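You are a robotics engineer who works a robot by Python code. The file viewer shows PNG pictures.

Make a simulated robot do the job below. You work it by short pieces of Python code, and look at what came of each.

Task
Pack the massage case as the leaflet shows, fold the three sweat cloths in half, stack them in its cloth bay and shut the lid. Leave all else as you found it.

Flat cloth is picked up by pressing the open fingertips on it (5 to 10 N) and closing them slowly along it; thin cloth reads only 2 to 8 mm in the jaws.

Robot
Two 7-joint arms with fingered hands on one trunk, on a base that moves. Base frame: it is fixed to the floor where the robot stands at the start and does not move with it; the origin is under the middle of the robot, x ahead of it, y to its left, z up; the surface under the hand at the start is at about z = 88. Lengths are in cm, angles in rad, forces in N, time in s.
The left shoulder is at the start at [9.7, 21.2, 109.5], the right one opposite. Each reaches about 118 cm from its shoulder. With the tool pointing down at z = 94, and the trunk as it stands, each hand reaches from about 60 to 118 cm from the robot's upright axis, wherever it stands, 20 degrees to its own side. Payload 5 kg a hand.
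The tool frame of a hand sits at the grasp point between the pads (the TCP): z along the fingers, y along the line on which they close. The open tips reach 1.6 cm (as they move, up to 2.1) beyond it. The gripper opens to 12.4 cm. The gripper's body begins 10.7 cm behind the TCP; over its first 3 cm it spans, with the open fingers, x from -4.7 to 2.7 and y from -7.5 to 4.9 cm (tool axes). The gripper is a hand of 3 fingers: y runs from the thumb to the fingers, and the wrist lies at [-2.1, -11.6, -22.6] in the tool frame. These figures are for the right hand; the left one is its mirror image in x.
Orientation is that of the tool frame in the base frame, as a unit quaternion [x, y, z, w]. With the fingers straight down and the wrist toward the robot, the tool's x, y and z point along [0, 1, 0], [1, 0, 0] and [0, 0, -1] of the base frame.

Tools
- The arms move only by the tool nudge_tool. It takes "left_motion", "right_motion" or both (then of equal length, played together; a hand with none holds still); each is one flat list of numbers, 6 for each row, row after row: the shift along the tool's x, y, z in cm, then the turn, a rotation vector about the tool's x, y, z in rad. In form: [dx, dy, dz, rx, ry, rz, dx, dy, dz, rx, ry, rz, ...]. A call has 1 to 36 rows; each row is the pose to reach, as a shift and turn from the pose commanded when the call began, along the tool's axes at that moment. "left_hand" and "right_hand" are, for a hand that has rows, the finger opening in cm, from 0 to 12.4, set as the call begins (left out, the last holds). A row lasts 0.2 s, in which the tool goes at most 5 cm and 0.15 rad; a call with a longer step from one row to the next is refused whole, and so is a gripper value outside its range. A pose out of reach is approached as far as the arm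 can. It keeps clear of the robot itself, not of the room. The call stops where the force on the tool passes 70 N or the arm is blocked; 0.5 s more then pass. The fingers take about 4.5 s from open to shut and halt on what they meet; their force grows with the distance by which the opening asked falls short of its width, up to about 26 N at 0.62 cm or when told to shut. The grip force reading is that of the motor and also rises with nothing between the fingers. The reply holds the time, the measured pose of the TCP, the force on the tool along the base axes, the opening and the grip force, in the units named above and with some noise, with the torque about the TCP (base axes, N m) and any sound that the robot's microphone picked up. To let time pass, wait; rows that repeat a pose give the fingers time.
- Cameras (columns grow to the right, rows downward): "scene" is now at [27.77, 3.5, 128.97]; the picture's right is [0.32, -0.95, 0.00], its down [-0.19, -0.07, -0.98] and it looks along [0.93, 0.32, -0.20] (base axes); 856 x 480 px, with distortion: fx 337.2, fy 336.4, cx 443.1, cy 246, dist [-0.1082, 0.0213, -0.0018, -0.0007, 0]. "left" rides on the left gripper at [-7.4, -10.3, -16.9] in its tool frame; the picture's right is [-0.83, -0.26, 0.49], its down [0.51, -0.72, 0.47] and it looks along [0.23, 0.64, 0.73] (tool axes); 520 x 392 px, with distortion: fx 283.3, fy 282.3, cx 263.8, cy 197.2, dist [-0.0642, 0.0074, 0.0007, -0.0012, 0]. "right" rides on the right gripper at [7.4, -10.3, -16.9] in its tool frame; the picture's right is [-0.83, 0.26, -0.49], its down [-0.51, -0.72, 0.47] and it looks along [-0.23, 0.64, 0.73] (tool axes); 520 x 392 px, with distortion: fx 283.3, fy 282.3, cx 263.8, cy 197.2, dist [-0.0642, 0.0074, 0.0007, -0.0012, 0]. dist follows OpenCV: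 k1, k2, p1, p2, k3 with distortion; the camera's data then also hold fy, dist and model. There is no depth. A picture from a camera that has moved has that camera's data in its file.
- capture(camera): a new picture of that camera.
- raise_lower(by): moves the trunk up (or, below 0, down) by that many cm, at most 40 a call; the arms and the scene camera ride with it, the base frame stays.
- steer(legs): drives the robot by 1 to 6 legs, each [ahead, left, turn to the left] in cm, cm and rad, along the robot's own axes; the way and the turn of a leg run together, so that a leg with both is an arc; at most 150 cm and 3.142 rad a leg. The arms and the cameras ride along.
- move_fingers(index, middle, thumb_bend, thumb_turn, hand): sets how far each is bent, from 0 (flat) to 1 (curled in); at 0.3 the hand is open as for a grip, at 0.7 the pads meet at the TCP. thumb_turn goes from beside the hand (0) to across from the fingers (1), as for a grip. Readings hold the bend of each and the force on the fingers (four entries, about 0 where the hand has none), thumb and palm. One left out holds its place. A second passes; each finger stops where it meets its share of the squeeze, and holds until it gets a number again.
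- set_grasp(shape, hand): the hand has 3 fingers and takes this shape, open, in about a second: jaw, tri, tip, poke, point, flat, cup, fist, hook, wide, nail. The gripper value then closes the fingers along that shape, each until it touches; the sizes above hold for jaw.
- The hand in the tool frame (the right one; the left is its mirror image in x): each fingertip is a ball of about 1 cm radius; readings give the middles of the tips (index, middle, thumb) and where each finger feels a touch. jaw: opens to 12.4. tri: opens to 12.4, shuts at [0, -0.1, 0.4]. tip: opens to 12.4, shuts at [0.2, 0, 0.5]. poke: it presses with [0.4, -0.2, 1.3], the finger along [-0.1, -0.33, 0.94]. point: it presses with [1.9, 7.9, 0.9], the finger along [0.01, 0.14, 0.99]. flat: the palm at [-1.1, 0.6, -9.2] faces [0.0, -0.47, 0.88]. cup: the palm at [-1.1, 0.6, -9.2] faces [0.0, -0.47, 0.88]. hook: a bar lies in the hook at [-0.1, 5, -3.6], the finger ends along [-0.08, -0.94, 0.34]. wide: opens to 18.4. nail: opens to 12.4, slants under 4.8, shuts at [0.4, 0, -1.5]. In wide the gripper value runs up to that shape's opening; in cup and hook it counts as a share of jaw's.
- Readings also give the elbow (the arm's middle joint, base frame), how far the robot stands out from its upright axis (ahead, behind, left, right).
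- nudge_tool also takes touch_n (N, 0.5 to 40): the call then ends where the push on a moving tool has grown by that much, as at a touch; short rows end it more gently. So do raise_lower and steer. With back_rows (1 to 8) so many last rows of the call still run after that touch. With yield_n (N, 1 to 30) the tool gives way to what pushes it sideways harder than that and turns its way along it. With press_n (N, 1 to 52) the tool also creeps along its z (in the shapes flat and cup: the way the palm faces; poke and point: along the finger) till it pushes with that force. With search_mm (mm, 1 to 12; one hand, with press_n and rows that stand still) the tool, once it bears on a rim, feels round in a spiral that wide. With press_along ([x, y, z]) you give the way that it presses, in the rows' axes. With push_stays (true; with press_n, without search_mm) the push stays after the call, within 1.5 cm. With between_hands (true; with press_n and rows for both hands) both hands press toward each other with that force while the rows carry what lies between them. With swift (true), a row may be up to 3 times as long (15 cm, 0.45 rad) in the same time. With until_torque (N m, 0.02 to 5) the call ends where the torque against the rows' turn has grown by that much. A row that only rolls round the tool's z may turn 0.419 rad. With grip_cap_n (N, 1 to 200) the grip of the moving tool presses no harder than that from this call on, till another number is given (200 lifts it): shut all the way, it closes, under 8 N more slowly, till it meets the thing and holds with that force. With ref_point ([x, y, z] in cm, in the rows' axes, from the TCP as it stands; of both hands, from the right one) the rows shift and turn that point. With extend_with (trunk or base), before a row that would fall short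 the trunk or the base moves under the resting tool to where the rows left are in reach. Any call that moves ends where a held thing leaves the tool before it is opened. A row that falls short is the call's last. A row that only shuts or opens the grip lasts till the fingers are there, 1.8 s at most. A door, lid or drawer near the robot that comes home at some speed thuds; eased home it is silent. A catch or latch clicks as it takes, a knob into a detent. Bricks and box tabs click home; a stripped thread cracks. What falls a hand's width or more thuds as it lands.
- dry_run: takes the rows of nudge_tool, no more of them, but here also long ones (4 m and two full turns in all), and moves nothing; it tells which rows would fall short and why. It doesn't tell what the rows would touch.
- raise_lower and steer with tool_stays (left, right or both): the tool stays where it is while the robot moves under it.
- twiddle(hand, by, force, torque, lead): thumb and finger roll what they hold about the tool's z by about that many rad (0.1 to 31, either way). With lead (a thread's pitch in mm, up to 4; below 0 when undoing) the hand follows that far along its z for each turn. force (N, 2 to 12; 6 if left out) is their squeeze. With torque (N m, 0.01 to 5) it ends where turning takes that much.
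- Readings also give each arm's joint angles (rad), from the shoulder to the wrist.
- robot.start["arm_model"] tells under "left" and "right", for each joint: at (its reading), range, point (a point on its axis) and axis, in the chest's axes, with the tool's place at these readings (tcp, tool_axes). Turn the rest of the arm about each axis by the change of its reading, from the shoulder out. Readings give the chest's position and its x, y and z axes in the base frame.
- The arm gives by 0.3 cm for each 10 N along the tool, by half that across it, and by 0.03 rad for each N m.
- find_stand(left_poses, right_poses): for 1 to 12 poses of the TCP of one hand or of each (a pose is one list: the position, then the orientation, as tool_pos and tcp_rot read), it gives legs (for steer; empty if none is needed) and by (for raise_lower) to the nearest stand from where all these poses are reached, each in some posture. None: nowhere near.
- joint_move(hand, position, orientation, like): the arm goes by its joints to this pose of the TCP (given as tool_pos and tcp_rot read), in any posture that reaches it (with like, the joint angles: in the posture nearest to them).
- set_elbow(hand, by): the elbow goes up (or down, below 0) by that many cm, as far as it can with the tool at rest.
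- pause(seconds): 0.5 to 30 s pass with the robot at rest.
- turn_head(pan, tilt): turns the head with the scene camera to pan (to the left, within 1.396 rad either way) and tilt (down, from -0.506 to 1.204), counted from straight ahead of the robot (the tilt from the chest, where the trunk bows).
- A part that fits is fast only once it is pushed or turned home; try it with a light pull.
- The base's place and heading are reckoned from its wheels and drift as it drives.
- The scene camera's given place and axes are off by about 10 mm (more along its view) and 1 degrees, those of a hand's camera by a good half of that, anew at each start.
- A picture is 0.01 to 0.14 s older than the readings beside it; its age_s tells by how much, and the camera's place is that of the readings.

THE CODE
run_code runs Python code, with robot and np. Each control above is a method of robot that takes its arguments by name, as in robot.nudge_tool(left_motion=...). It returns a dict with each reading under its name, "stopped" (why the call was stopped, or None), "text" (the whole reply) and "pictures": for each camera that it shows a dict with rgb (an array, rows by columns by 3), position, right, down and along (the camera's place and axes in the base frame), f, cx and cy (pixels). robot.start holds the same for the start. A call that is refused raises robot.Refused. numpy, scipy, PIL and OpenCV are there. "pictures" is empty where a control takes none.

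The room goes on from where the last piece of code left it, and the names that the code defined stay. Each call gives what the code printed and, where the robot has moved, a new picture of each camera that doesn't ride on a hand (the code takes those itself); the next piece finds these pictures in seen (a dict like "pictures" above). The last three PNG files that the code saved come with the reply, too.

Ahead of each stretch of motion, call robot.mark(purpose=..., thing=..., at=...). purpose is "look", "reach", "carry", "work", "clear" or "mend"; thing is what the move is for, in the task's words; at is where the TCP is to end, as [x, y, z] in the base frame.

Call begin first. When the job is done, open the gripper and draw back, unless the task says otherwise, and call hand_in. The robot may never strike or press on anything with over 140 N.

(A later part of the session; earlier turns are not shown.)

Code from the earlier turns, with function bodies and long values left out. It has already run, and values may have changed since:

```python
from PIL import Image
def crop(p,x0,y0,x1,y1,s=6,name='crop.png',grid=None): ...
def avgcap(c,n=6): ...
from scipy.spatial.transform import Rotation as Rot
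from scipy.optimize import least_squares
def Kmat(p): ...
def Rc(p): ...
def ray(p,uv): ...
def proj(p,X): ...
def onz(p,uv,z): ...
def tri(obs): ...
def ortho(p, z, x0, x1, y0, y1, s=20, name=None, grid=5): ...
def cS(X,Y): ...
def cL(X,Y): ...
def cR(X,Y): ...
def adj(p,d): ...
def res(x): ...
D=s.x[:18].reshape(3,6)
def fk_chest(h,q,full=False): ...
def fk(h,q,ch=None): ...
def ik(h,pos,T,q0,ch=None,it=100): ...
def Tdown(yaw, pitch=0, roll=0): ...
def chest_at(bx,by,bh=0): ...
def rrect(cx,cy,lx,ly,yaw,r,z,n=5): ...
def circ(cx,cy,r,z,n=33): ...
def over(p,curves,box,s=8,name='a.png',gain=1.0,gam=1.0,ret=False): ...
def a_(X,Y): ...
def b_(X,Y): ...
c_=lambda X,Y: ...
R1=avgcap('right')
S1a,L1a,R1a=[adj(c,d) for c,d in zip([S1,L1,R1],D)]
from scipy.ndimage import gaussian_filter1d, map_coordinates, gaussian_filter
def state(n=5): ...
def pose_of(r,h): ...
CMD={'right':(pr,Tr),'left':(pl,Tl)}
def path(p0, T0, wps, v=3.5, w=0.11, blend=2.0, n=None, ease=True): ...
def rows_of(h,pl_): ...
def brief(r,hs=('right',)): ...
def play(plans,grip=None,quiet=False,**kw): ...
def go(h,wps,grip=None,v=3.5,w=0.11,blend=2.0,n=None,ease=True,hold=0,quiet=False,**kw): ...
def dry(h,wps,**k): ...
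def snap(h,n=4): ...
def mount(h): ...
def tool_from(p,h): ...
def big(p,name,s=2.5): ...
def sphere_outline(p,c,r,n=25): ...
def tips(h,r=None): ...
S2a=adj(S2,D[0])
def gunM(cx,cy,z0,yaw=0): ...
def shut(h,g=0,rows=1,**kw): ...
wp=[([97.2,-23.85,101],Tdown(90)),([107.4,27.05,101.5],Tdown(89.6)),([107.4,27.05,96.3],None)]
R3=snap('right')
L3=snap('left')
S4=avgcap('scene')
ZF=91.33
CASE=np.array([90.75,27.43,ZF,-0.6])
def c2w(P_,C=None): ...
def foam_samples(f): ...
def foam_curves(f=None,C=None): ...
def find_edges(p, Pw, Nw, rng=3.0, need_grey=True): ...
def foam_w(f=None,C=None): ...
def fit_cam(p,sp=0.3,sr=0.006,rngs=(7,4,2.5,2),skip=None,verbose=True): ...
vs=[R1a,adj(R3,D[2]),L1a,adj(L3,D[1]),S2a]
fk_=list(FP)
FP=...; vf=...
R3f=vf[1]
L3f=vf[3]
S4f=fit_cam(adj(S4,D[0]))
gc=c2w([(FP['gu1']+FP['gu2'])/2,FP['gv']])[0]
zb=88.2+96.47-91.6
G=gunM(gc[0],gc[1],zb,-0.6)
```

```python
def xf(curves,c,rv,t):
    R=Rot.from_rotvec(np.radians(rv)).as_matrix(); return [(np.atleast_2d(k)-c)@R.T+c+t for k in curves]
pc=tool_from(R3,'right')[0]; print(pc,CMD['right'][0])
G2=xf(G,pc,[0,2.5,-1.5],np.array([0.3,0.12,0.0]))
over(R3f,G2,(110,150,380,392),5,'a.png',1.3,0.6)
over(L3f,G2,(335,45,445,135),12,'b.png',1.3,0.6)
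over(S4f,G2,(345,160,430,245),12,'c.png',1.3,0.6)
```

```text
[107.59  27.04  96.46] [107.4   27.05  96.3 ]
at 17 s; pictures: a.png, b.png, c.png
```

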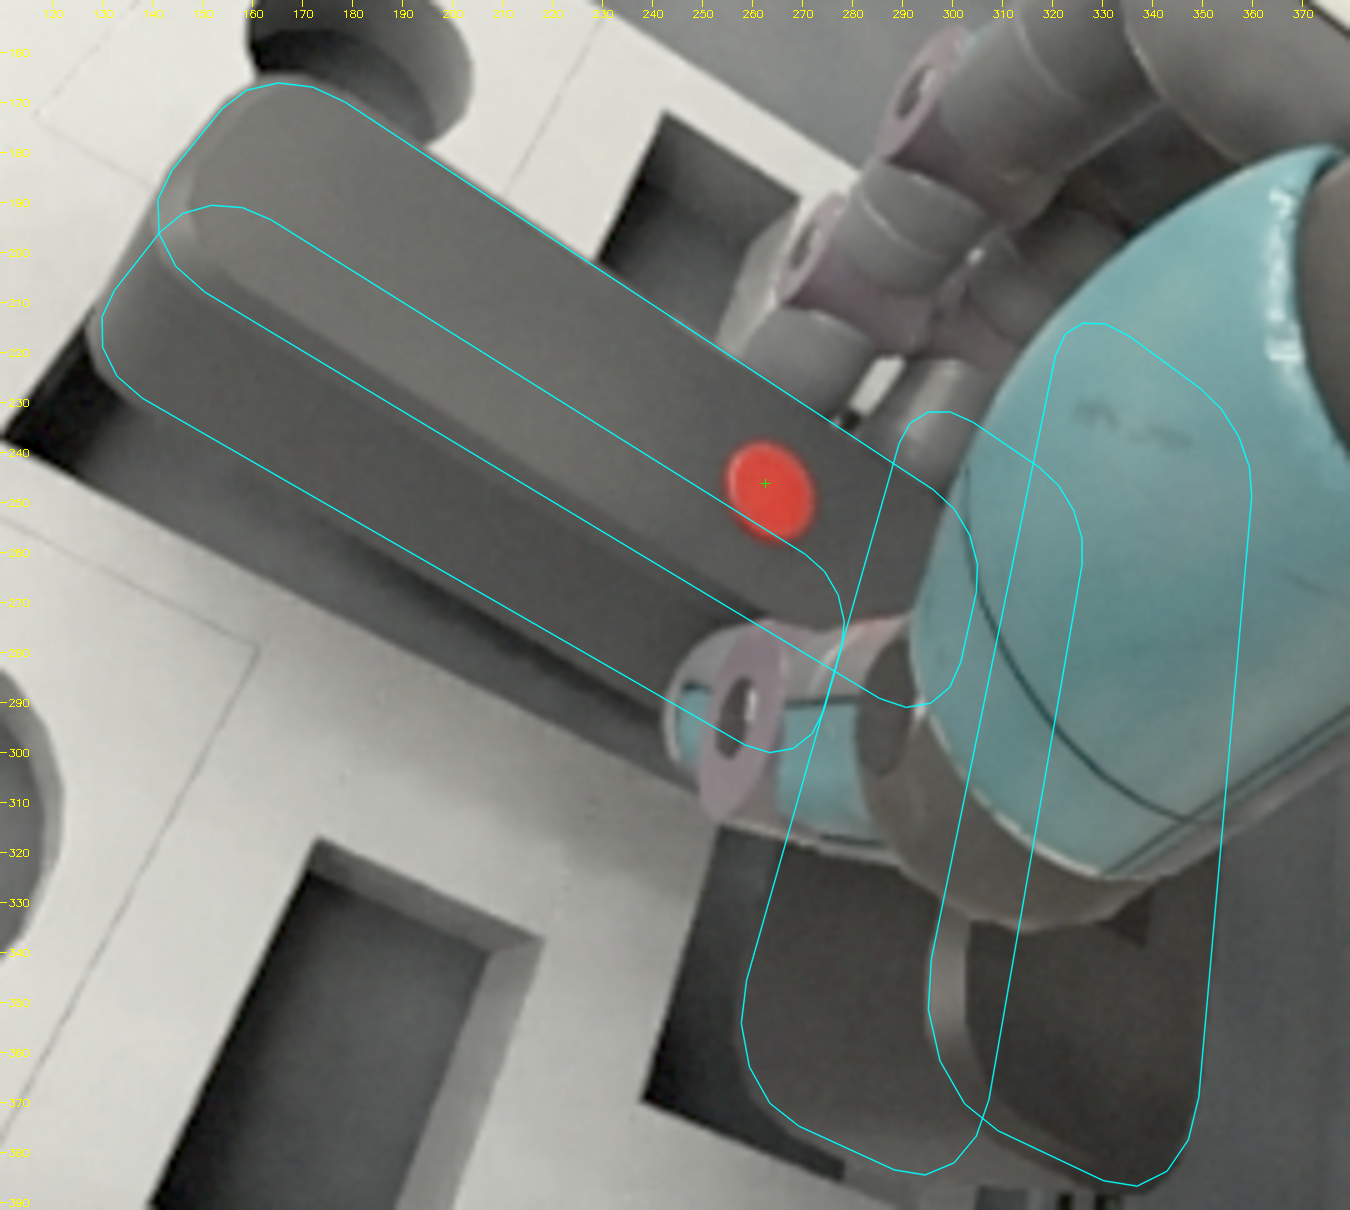

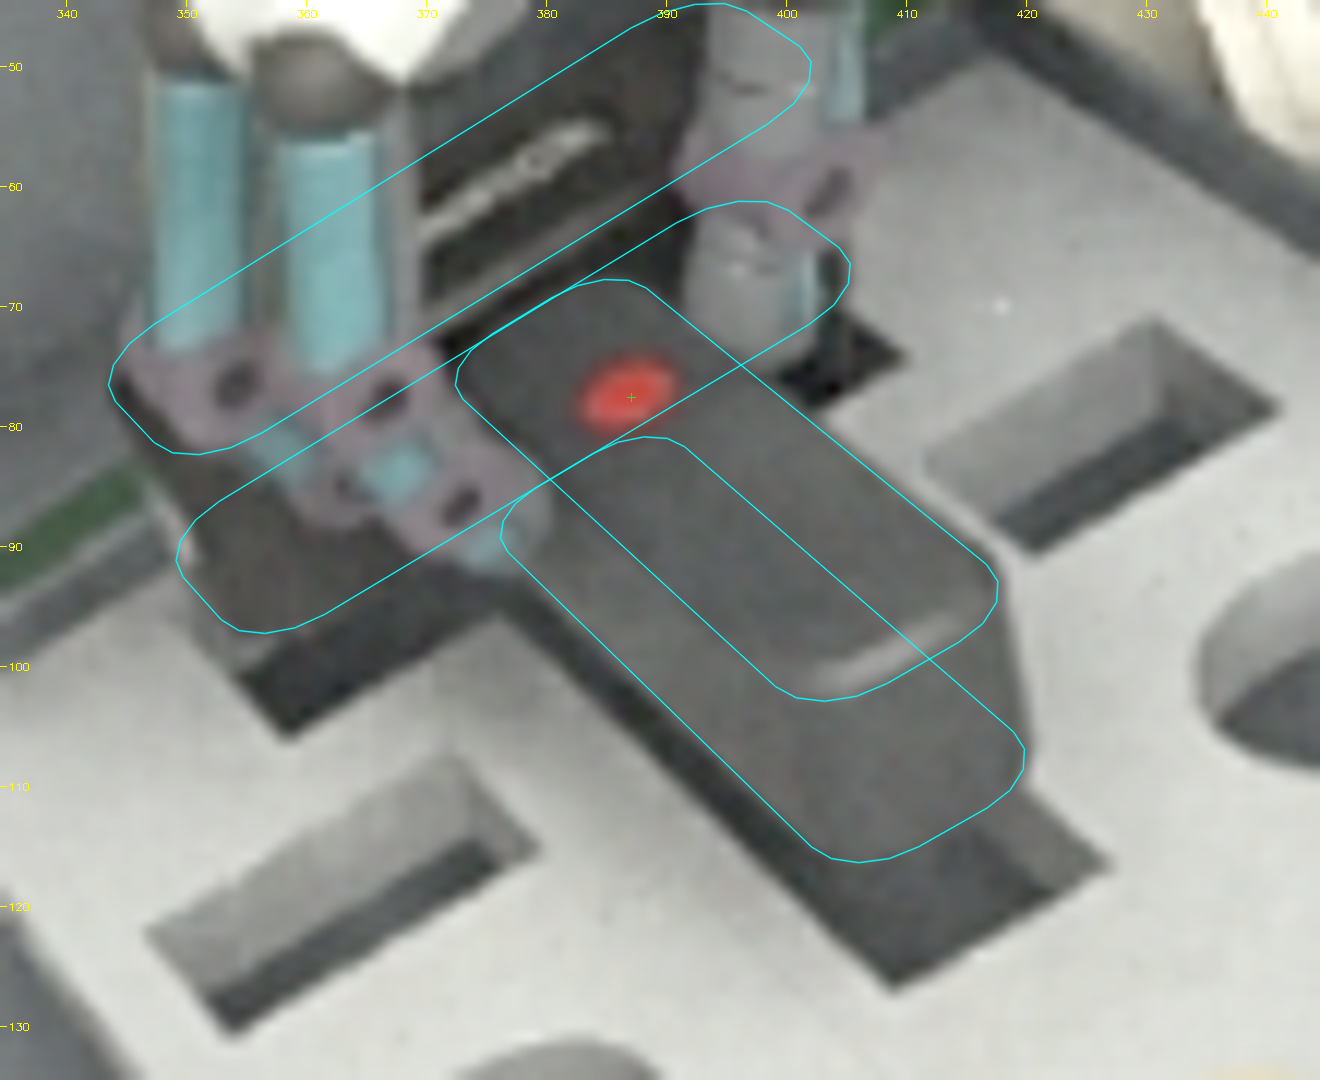

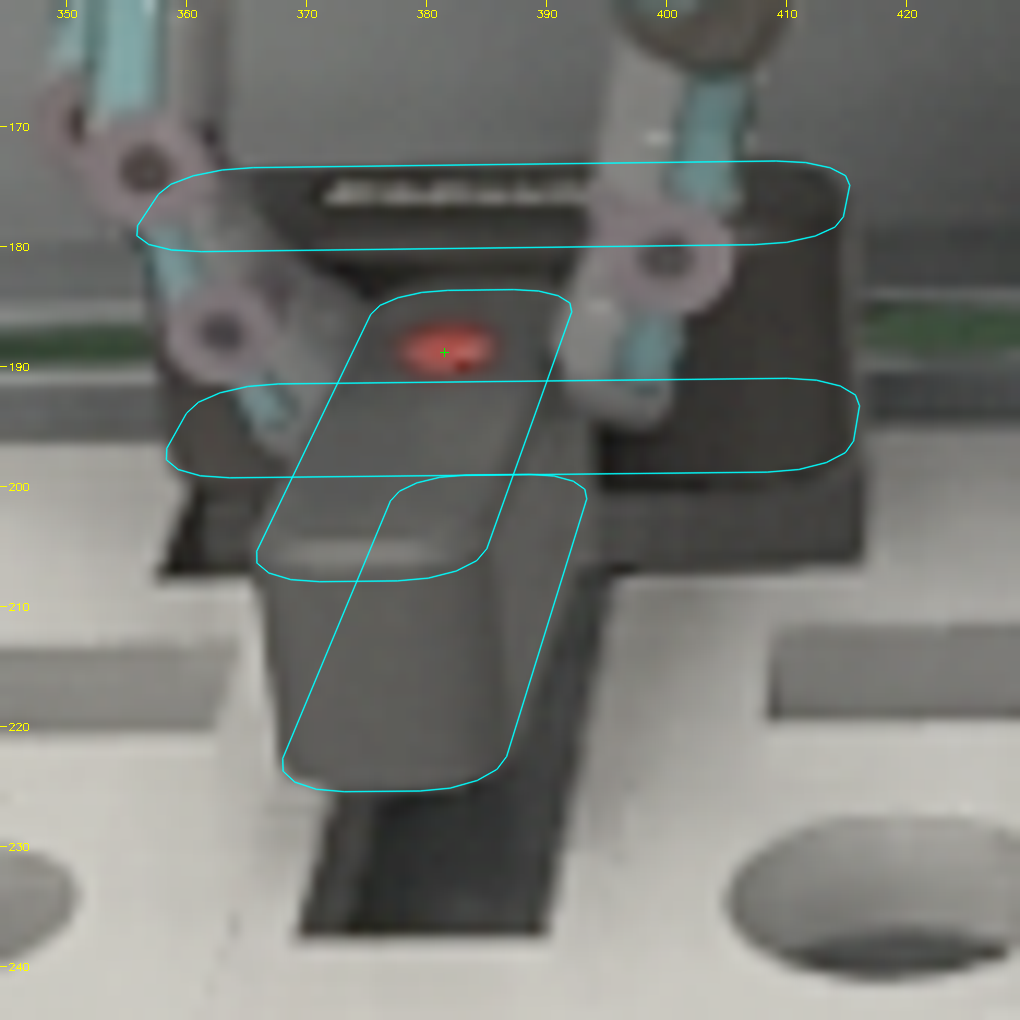

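```python
def rel(h,steps,**k):
    # steps: list of (shift, rotvec_deg in base axes), each from the present command
    p0,T0=CMD[h]
    return go(h,[(p0+np.array(s,float),Rot.from_rotvec(np.radians(rv)).as_matrix()@T0) for s,rv in steps],**k)
rv=[0,-2.2,1.5]
r=rel('right',[([-0.22,-0.09,-0.9],rv),([-0.22,-0.09,-3.9],rv)],v=0.5,w=0.04,blend=0,ease=False,touch_n=6)
R4=snap('right'); big(R4,'a.png',2.5)
```

```text
right t 18.6 pos [107.36  26.91  92.62] yaw 90.6 z [ 0.03  0.   -1.  ] F [-1.8, 0.3, -5.6] M [-0.04, 0.1, -0.05] gap 3.06 grip 25.7 ff [15.6, 7.9, 0.0, 0.1, 24.2, 0.1] 
   tips [[0.81, 2.61, 0.49], [-1.59, 2.66, 0.58], [0.04, -2.6, 0.28]] q [2.124, 0.145, -1.21, 0.812, 1.784, -1.37, -0.969]
   ["right joints allow a turn about the tool's z of: [3.142, -0.349]", 'right_touch: [[0.84, 2.04, 0.55], [-1.51, 1.87, 0.52], [0.0, -1.98, 0.43]]']
at 19 s; pictures: scene, a.png
```

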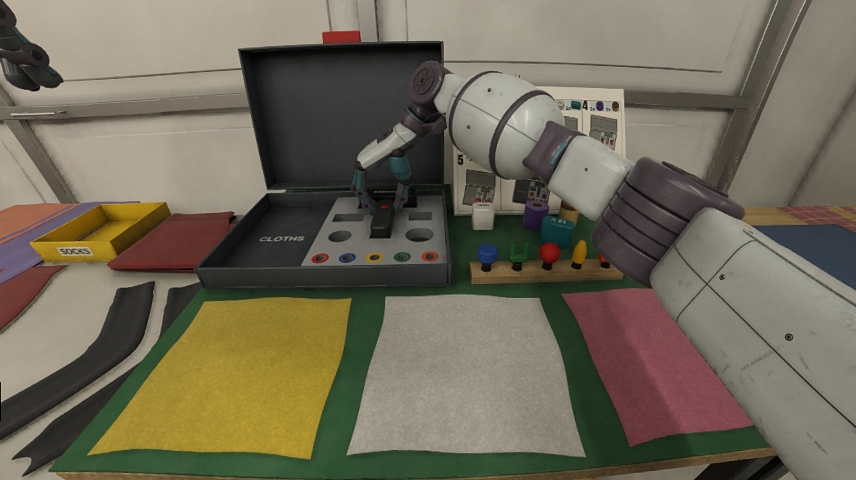

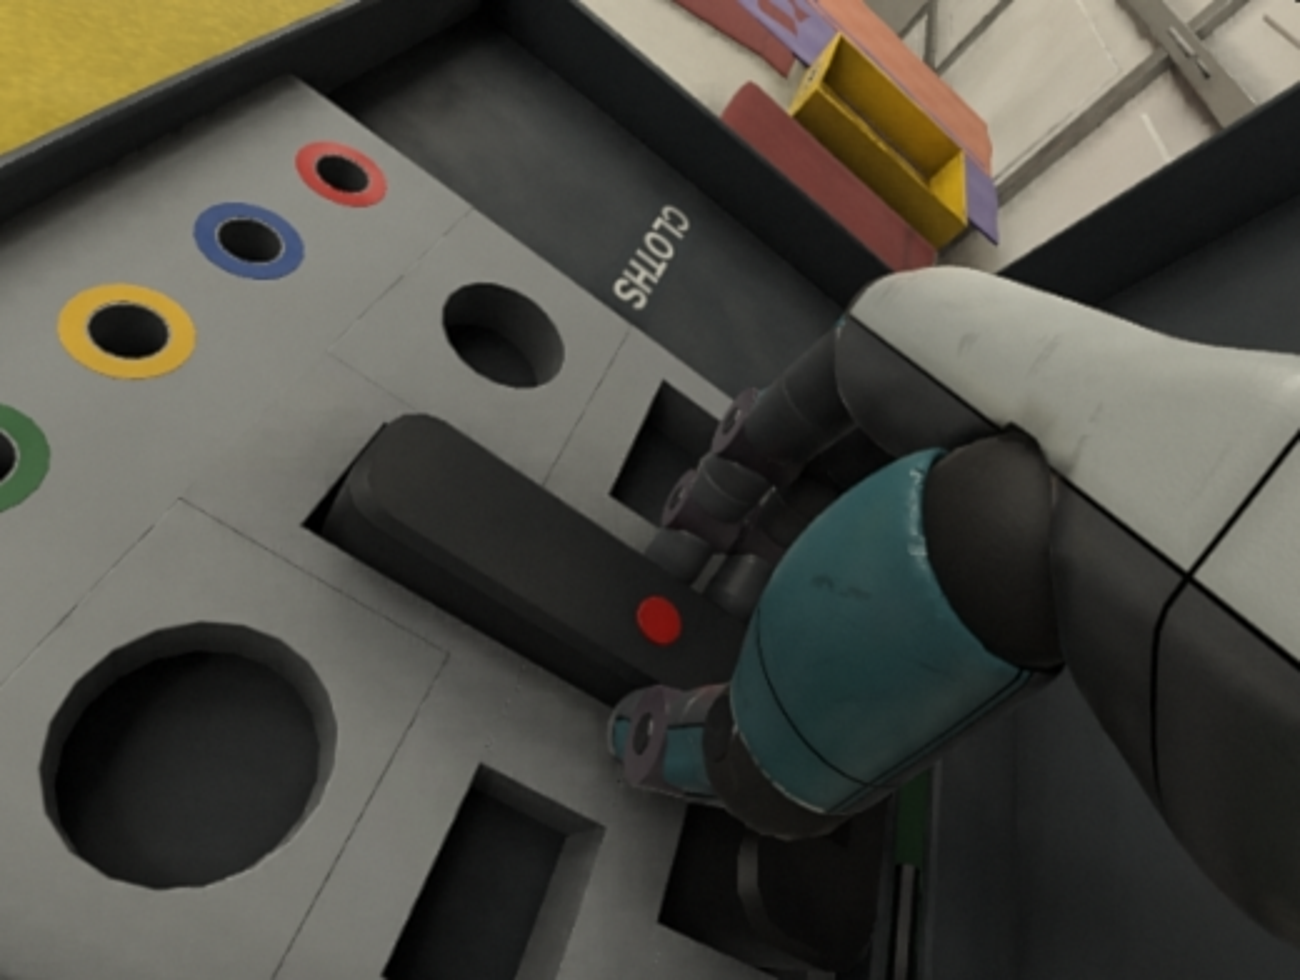

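```python
robot.mark(purpose='clear',thing='massage gun',at=[107.3,26.9,98])
r=shut('right',5.4,rows=1)
robot.mark(purpose='reach',thing='charger',at=[106.35,6.2,92.3])
p0,T0=CMD['right']
r=go('right',[(p0+[0,0,5.5],T0),([106.0,6.2,101],Tdown(8)),([106.2,6.2,97],Tdown(0))],v=3.5,w=0.125,blend=1.5)
R5=snap('right'); L5=snap('left'); S5=avgcap('scene'); big(R5,'a.png',2.5); crop(L5,310,20,520,200,6,'b.png')
```

```text
right t 20.6 pos [107.32  26.93  92.54] yaw 90.7 z [ 0.03  0.   -1.  ] F [0.3, -0.1, -0.3] M [0.04, 0.05, 0.02] gap 5.34 grip 0.1 ff [0.1, 0.0, 0.1, 0.0, 0.0, 0.0] 
   tips [[0.8, 3.66, 0.48], [-1.63, 3.68, 0.54], [0.02, -3.84, 0.38]] q [2.122, 0.147, -1.208, 0.813, 1.782, -1.368, -0.972]
   ["right joints allow a turn about the tool's z of: [3.142, -0.349]"]
right t 24.5 pos [106.32   6.16  97.02] yaw 0.2 z [ 0.  0. -1.] F [0.2, -0.4, -0.3] M [0.06, 0.0, 0.03] gap 5.34 grip 0.2 ff [0.0, 0.0, 0.1, 0.1, 0.0, 0.0] 
   tips [[0.8, 3.66, 0.48], [-1.63, 3.68, 0.54], [0.02, -3.84, 0.38]] q [2.274, 0.611, -1.478, 1.506, 1.117, -1.307, 0.934]
   ["right joints allow a turn about the tool's z of: [2.269, -2.269]"]
at 24 s; pictures: scene, a.png, b.png
```

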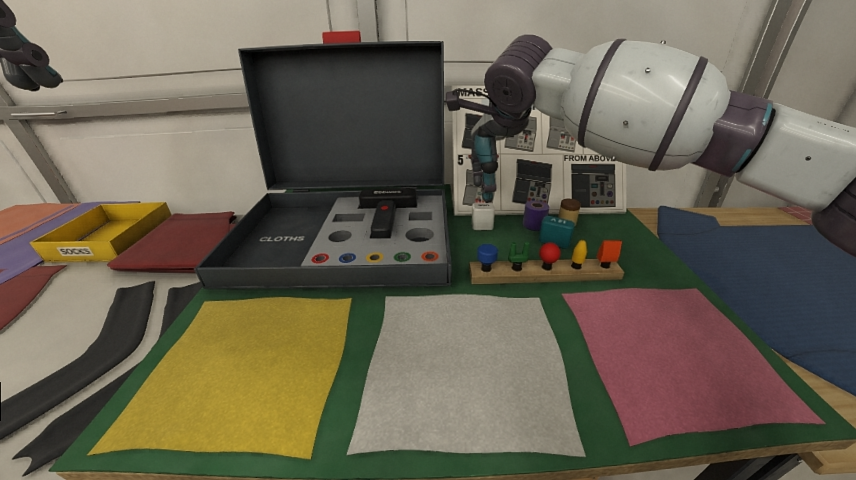

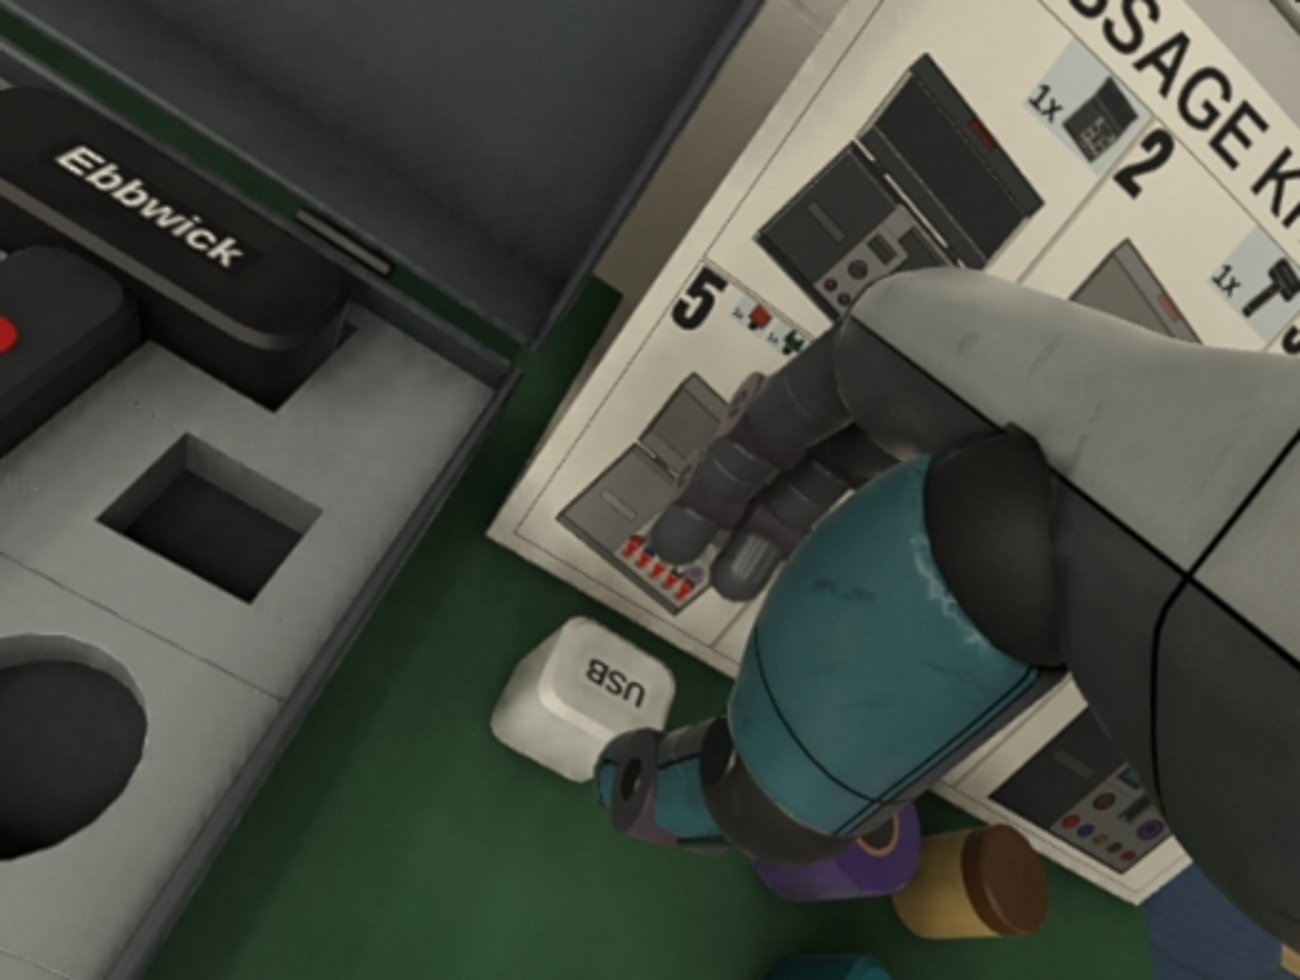

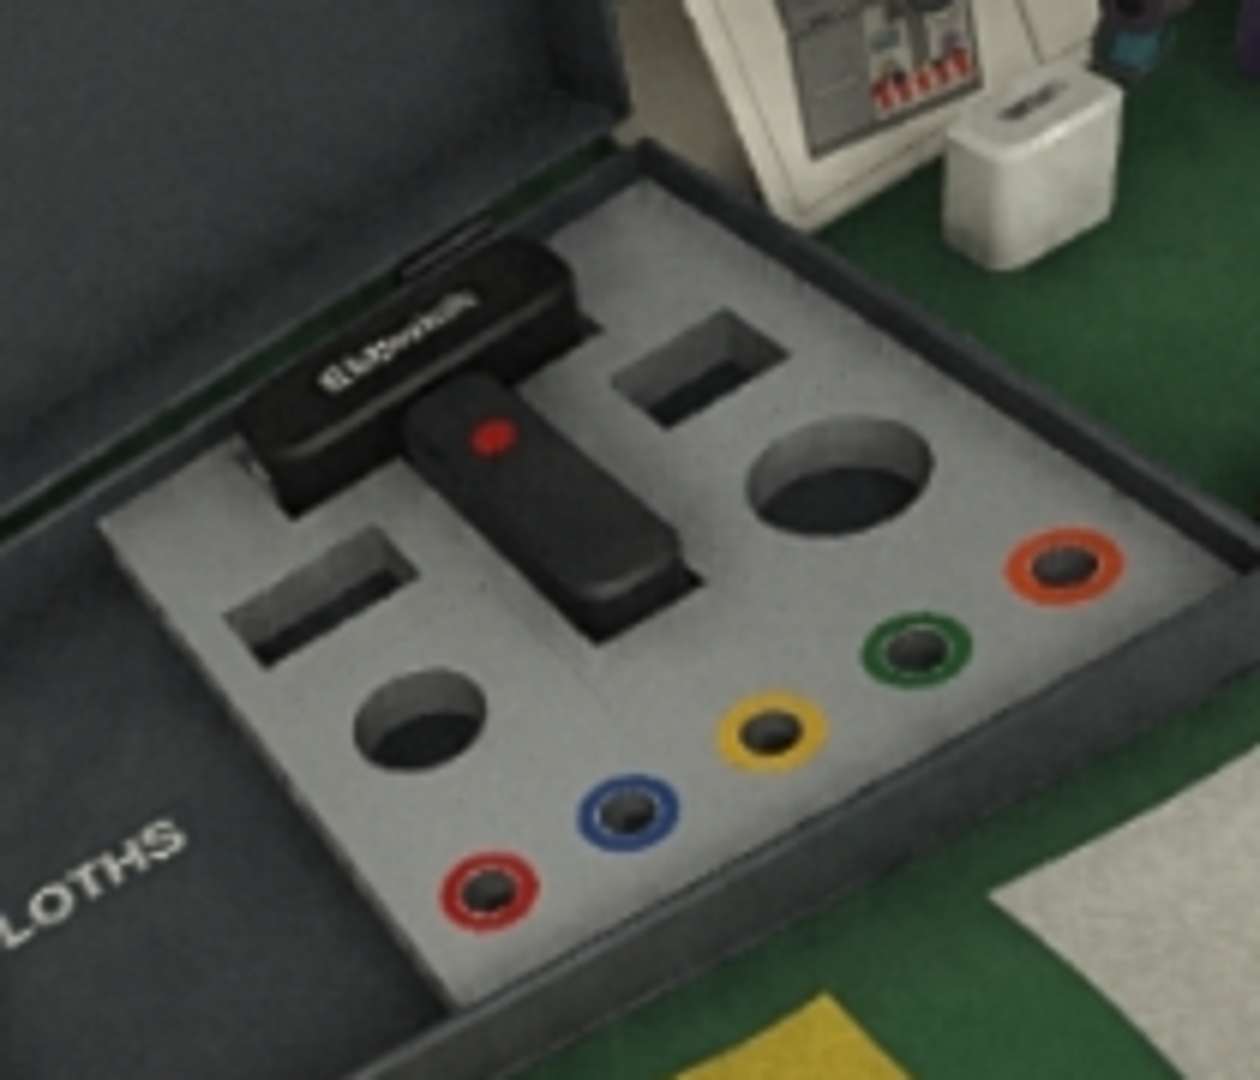

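```python
def delta(raw,fit):
    R=Rc(raw); return np.r_[R.T@(fit['position']-raw['position']),Rot.from_matrix(R.T@Rc(fit)).as_rotvec()]
R4f=fit_cam(adj(R4,D[2])); R5f=fit_cam(adj(R5,D[2])); L5f=fit_cam(adj(L5,D[1])); S5f=fit_cam(adj(S5,D[0]))
np.set_printoptions(precision=3)
for a,b in [(R1,vf[0]),(R3,R3f),(R4,R4f),(R5,R5f)]: print(delta(a,b), b['position']-a['position'])
np.set_printoptions(precision=2)
def boxM(cx,cy,lx,ly,yaw,z0,h,r=0.8): return [rrect(cx,cy,lx,ly,yaw,r,z0+.15),rrect(cx,cy,lx,ly,yaw,r,z0+h-.3)]
M=boxM(106.3,6.03,3.4,4.45,-1,88.2,5)
ims=[over(R5f,M+[sphere_outline(R5f,t,.8) for t in tips('right')],(185,195,315,325),7,None,1,.8,True),over(L5f,M,(455,10,520,75),14,None,1,.8,True)]
Image.fromarray(np.hstack(ims)).save('a.png')
print('button',tri([(R5f,(-2,133.7)),(L5f,(310+493/6-.5,20+437/6-.5))]))
```

```text
fit 139 med 0.16 d [-0.3  -0.21  0.07] [-0.    0.01 -0.01] dpos [-0.34  0.12 -0.11]
fit 36 med 0.11 d [-0.22 -0.13  0.09] [ 0.  0. -0.] dpos [ 0.09  0.23 -0.11]
fit 209 med 0.08 d [0.04 0.22 0.16] [ 0.  0. -0.] dpos [-0.07  0.12 -0.24]
fit 205 med 0.09 d [ 0.09  0.07 -0.36] [-0. -0. -0.] dpos [-0.35 -0.08  0.14]
[ 0.358 -0.177  0.044  0.001  0.002 -0.011] [ 0.25  -0.221  0.225]
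[-0.064 -0.309  0.05  -0.003  0.016 -0.016] [-0.194  0.241  0.08 ]
[-0.014 -0.284  0.08  -0.003  0.015 -0.016] [-0.142  0.251  0.065]
[ 0.066 -0.205  0.1    0.002  0.004 -0.007] [0.229 0.026 0.057]
button (array([106.72,  27.02,  93.05]), [array([-0. ,  0.1]), array([-0., -0.])])
at 24 s; pictures: a.png
```

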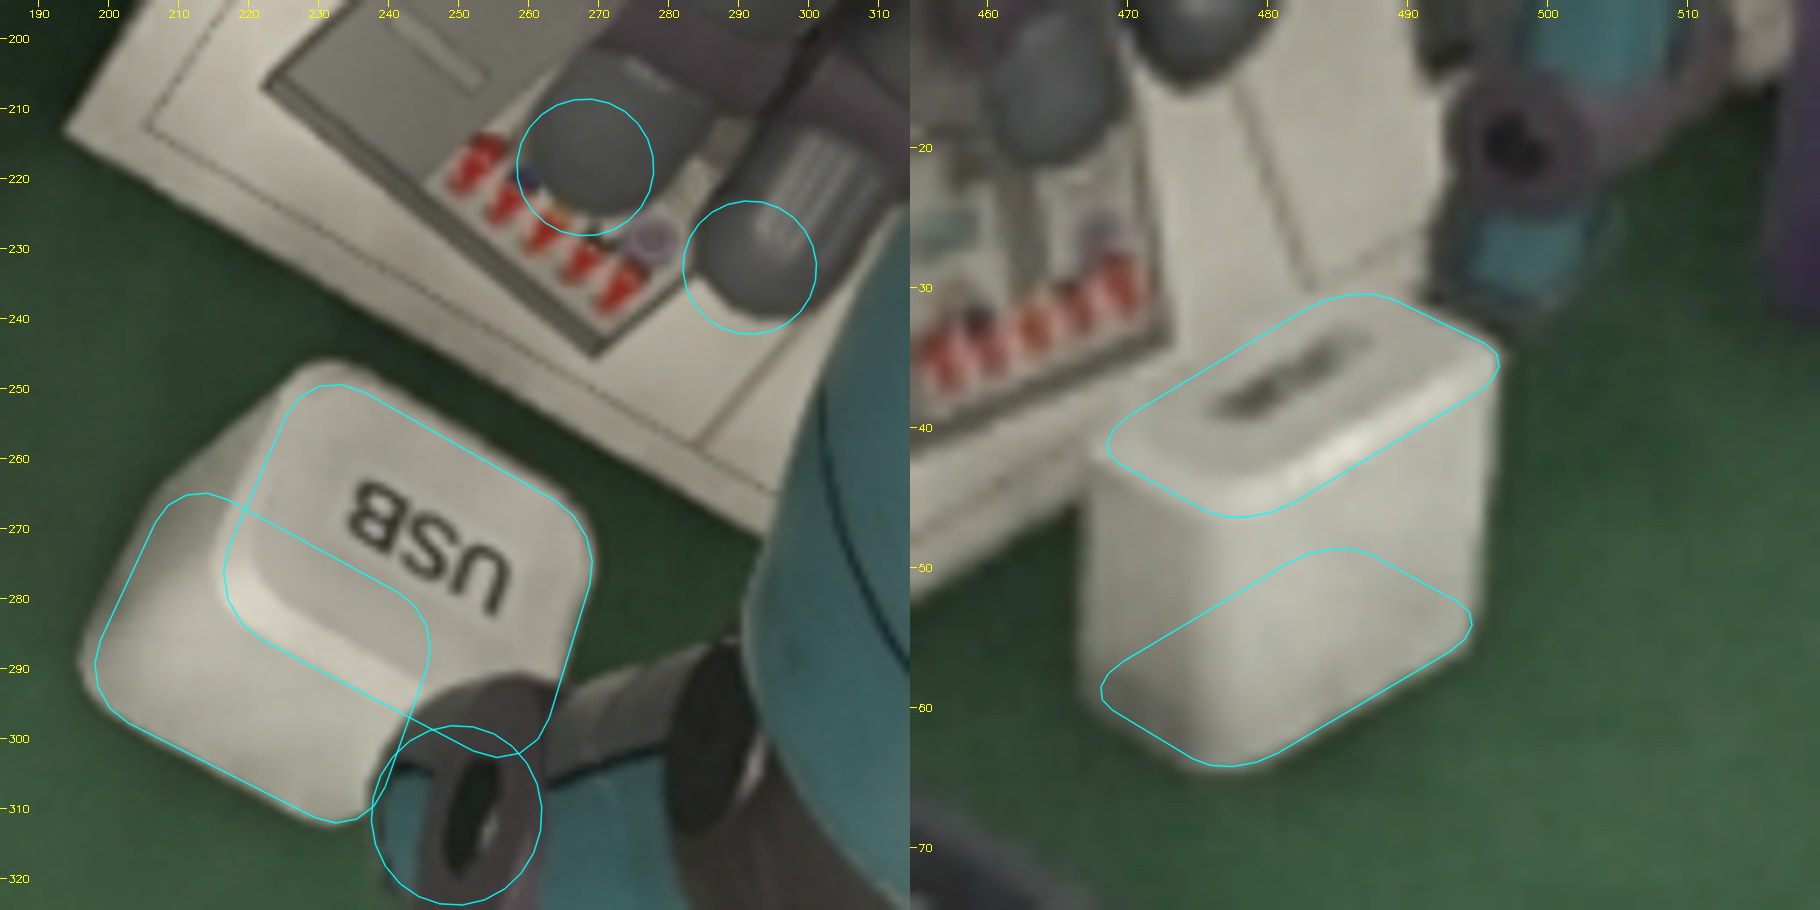

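```python
r=go('right',[([106.25,6.3,92.2],Tdown(-2))],v=2)
r=shut('right',0,rows=1,grip_cap_n=16)
pk=c2w([FP['cu'],FP['cv']])[0]; print(pk)
R6=snap('right')
```

```text
right t 26.0 pos [106.21   6.32  92.19] yaw -1.6 z [ 0. -0. -1.] F [0.1, -0.2, -0.2] M [0.03, 0.01, 0.02] gap 5.34 grip 0.0 ff [0.0, 0.0, 0.0, 0.1, 0.0, 0.0] 
   tips [[0.8, 3.66, 0.48], [-1.63, 3.68, 0.54], [0.02, -3.84, 0.38]] q [2.224, 0.611, -1.506, 1.527, 1.052, -1.285, 1.004]
   ["right joints allow a turn about the tool's z of: [2.269, -2.269]"]
right t 27.4 pos [106.21   6.31  92.16] yaw -1.6 z [ 0. -0. -1.] F [0.1, -0.2, -0.3] M [0.04, 0.0, 0.03] gap 3.08 grip 16.2 ff [9.4, 4.9, 0.0, 0.0, 14.4, 0.0] 
   tips [[0.83, 2.3, 0.52], [-1.56, 2.42, 0.49], [0.02, -2.79, 0.29]] q [2.224, 0.611, -1.506, 1.527, 1.052, -1.285, 1.004]
   ["right joints allow a turn about the tool's z of: [2.269, -2.269]", 'right_touch: [[0.92, 1.58, 0.5], [-1.63, 1.69, 0.58], [-0.08, -2.01, 0.28]]']
[105.95  19.59  91.33]
at 27 s; pictures: scene
```

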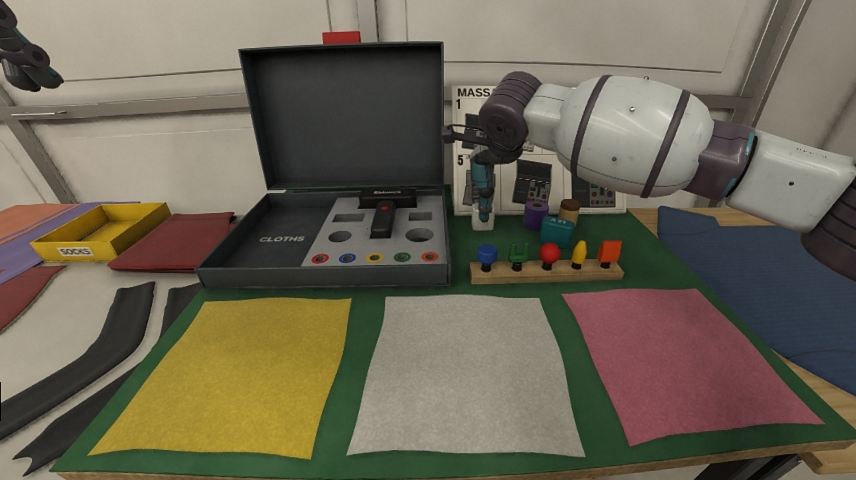

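```python
robot.mark(purpose='carry',thing='charger',at=[105.9,19.75,92.9])
p0,T0=CMD['right']
r=go('right',[(p0+[0,0,7.5],T0),([105.9,19.75,99.5],Tdown(-0.3)),([105.9,19.75,96.1],None)],v=3,blend=1.5)
def look3(sc=True):
    R=snap('right'); L=snap('left'); S=avgcap('scene')
    return R,fit_cam(adj(R,DR)),fit_cam(adj(L,DL)),fit_cam(adj(S,DS))
DR=delta(R5,R5f); DL=delta(L5,L5f); DS=delta(S5,S5f)
R7,Rf,Lf,Sf=look3()
def show3(M,c,hw=5,gain=1,gam=.8,name='a.png',views=None):
    ims=[]
    for p in (views or (Rf,Lf,Sf)):
        uv=proj(p,c); k=p['f']/((np.array(c)-p['position'])@Rc(p))[2]; w=int(hw*k); s=max(1,int(round(620/(2*w))))
        H,W=p['rgb'].shape[:2]
        x0=int(np.clip(uv[0]-w,0,W-2*w)); y0=int(np.clip(uv[1]-w,0,H-2*w))
        im=over(p,M,(x0,y0,x0+2*w,y0+2*w),s,None,gain,gam,True); ims.append(im)
    Hh=max(i.shape[0] for i in ims); Image.fromarray(np.hstack([np.pad(i,((0,Hh-i.shape[0]),(0,4),(0,0))) for i in ims])).save(name)
zb=88.2+tool_from(R7,'right')[0][2]-92.16
show3(boxM(pk[0],pk[1],3.55,4.55,-0.6,zb,5)+foam_curves(),[pk[0],pk[1],94])
```

```text
right t 30.0 pos [106.06  19.72  96.07] yaw -0.8 z [-0. -0. -1.] F [0.3, -0.5, -1.0] M [0.09, 0.01, 0.05] gap 2.94 grip 16.6 ff [9.4, 5.0, 0.0, 0.0, 14.4, 0.0] 
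   tips [[0.89, 2.37, 0.56], [-1.54, 2.38, 0.5], [0.09, -2.78, 0.29]] q [2.274, 0.384, -1.496, 1.421, 1.065, -1.368, 1.08]
   ["right joints allow a turn about the tool's z of: [1.92, -2.094]", 'right_touch: [[0.84, 1.65, 0.52], [-1.54, 1.54, 0.51], [0.09, -2.03, 0.31]]']
fit 77 med 0.22 d [ 0.06 -0.05  0.01] [ 0.   -0.01 -0.  ] dpos [ 0.06 -0.03  0.05]
fit 190 med 0.08 d [0.05 0.1  0.06] [ 0. -0. -0.] dpos [-0.05  0.02 -0.12]
fit 182 med 0.08 d [-0.01 -0.05 -0.06] [-0.  0. -0.] dpos [-0.03  0.01  0.07]
at 30 s; pictures: scene, a.png
```

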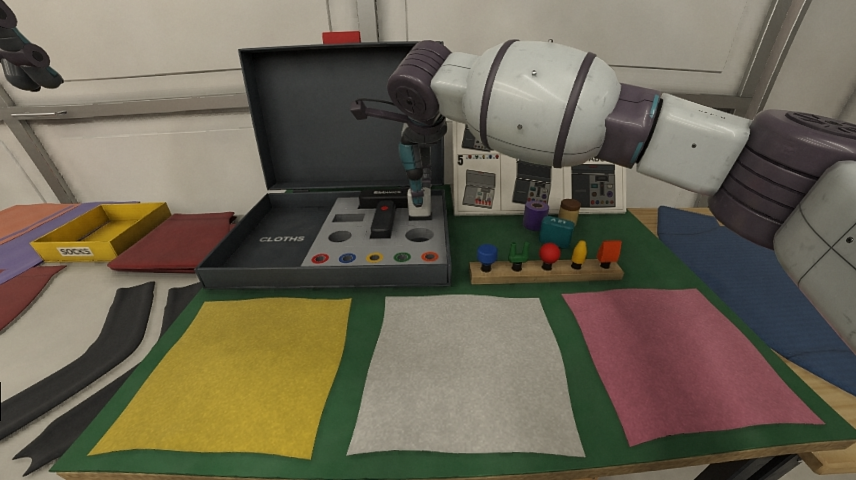

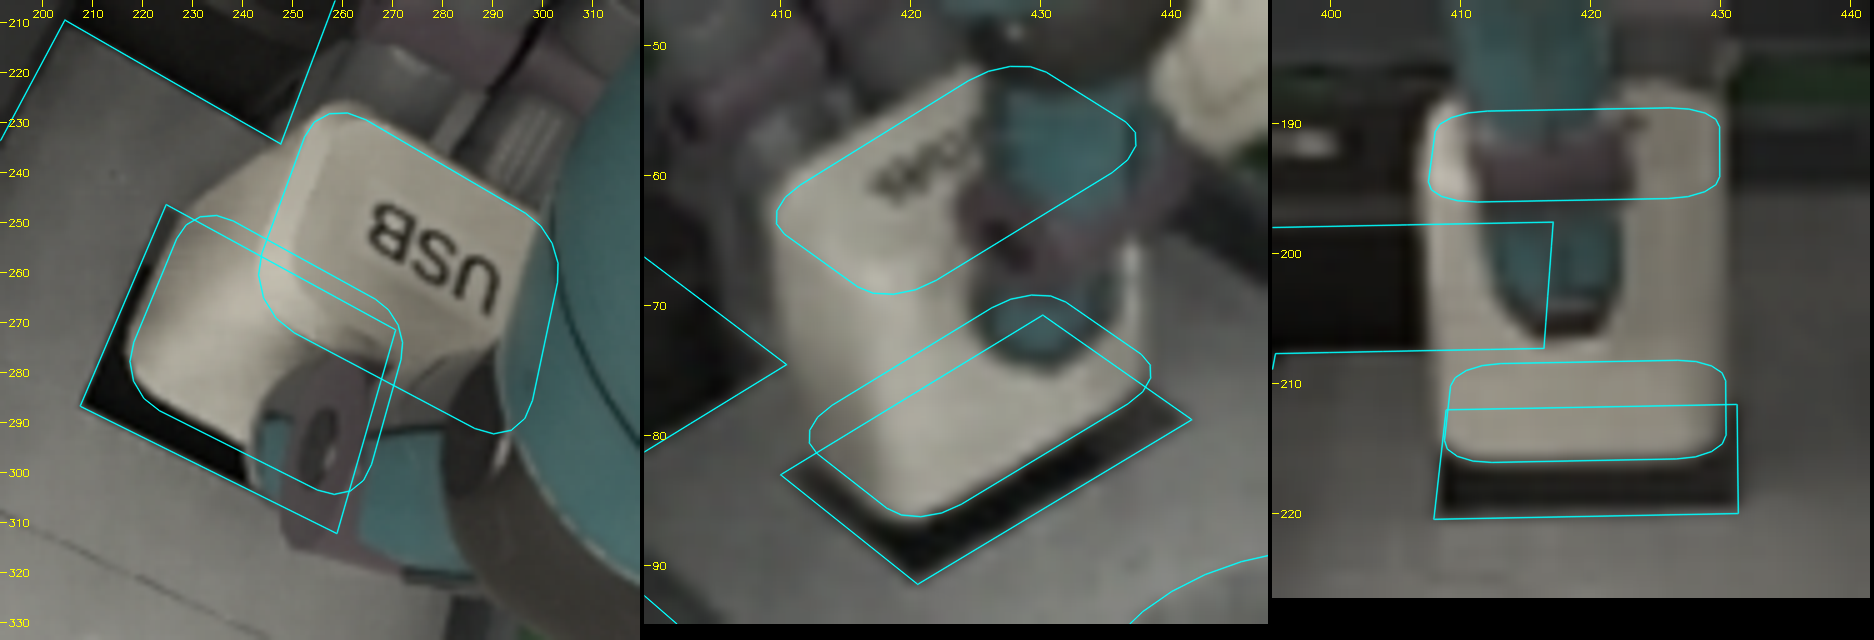

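```python
r=rel('right',[([-0.03,-0.08,-0.6],[0,0,0]),([-0.03,-0.08,-3.6],[0,0,0])],v=0.5,blend=0,ease=False,touch_n=4)
R8=snap('right'); crop(R8,150,150,350,350,5,'a.png')
```

```text
right t 32.3 pos [105.93  19.67  93.03] yaw -0.8 z [-0. -0. -1.] F [0.1, -0.5, -0.4] M [0.12, -0.01, 0.06] gap 2.97 grip 16.0 ff [9.8, 6.2, 0.0, 0.1, 15.8, 0.1] 
   tips [[0.89, 2.37, 0.56], [-1.54, 2.34, 0.52], [-0.05, -2.74, 0.22]] q [2.248, 0.391, -1.522, 1.436, 1.042, -1.339, 1.107]
  STOPPED: stopped in row 8 (right hand): the force on the tool changed by as much as was asked; the commanded pose now lies on the row's line, as far along as the tool got
   ["right joints allow a turn about the tool's z of: [1.92, -2.094]", "stopped in row 8 (right hand): the force on the tool changed by as much as was asked; the commanded pose now lies on the row's line, as far along as the tool got", 'right_touch: [[0.78, 1.55, 0.48], [-1.44, 1.59, 0.49], [0.03, -2.0, 0.28]]']
at 32 s; pictures: scene, a.png
```

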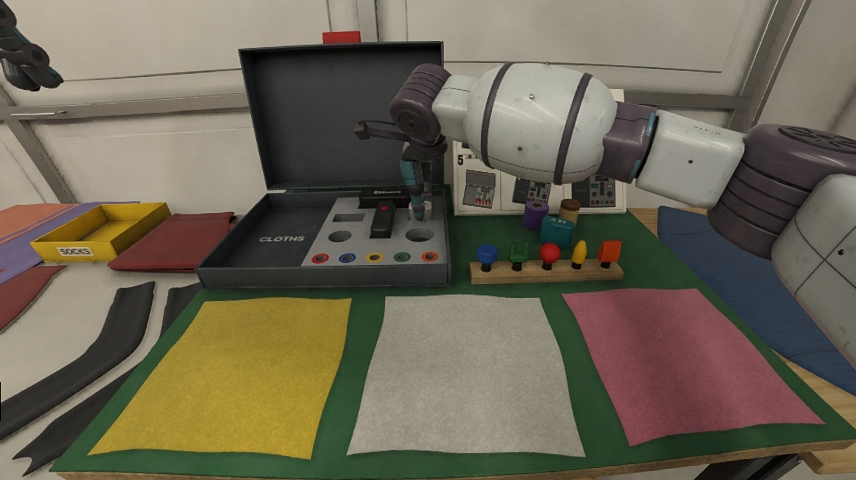

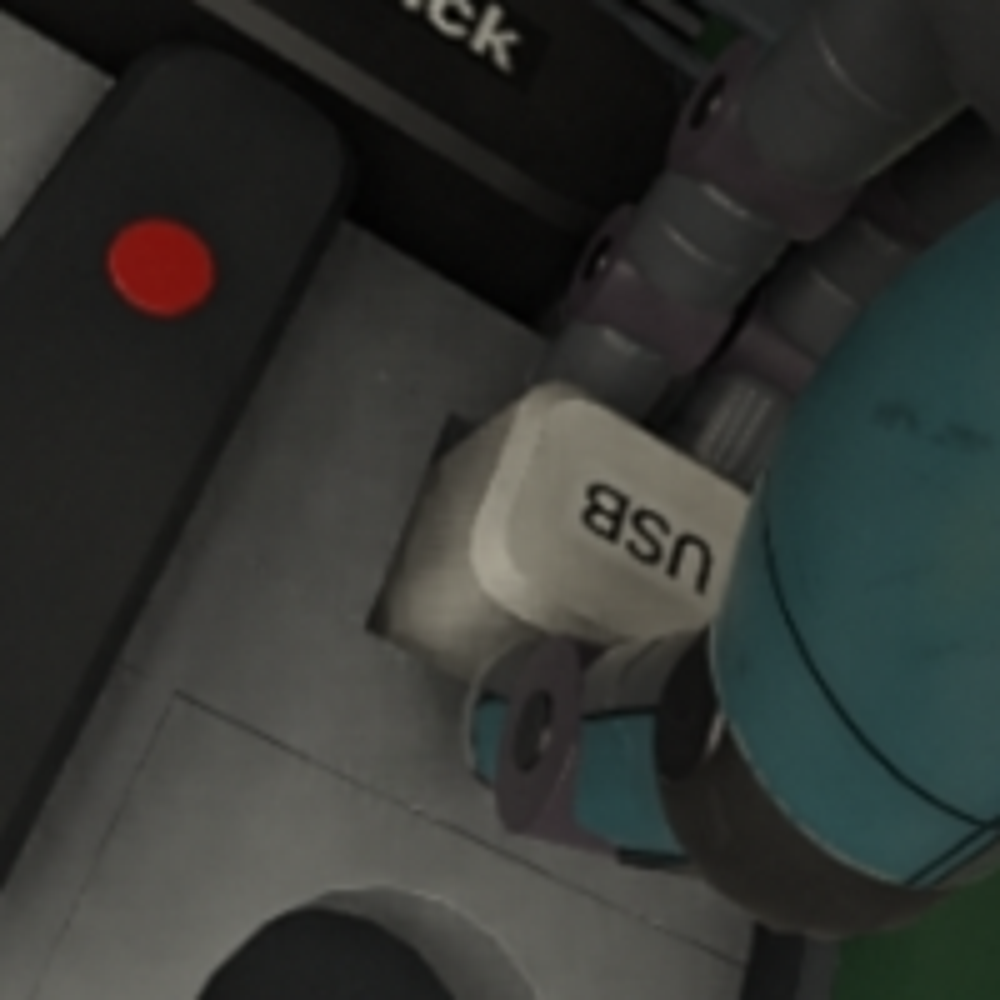

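```python
robot.mark(purpose='clear',thing='charger',at=[105.9,19.7,98])
r=shut('right',3.9,rows=1,quiet=True)
robot.mark(purpose='reach',thing='battery',at=[99.35,-7.9,92.0])
p0,T0=CMD['right']
r=go('right',[(p0+[0,0,6],T0),([99.35,-7.9,100],Tdown(-29)),([99.35,-7.9,96.5],Tdown(-30))],v=3.5,w=0.125,blend=1.5)
R9=snap('right'); Rf=adj(R9,DR); Sf=fit_cam(adj(avgcap('scene'),DS))
show3(boxM(99.25,-8.1,3.3,6.15,-30,88.2,4.75)+[sphere_outline(Rf,t,.8) for t in tips('right')]+[circ(106.5,-5.8,2.5,93),circ(106.6,-13.35,2.05,93.4)],[101,-8,92],9,views=(Rf,Sf))
big(R9,'b.png',2.5)
```

```text
right t 37.5 pos [99.5  -7.82 96.27] yaw -30.0 z [-0.01  0.01 -1.  ] F [0.5, -0.2, -0.2] M [0.04, 0.07, 0.01] gap 3.98 grip 0.0 ff [0.1, 0.0, 0.1, 0.0, 0.1, 0.0] 
   tips [[0.85, 2.92, 0.48], [-1.53, 2.97, 0.52], [0.05, -3.13, 0.43]] q [2.292, 0.824, -1.513, 1.723, 1.028, -1.578, 1.389]
   ["right joints allow a turn about the tool's z of: [2.094, -3.84]"]
fit 179 med 0.09 d [-0.02  0.01 -0.05] [ 0.  0. -0.] dpos [-0.04  0.02  0.02]
at 38 s; pictures: scene, a.png, b.png
```

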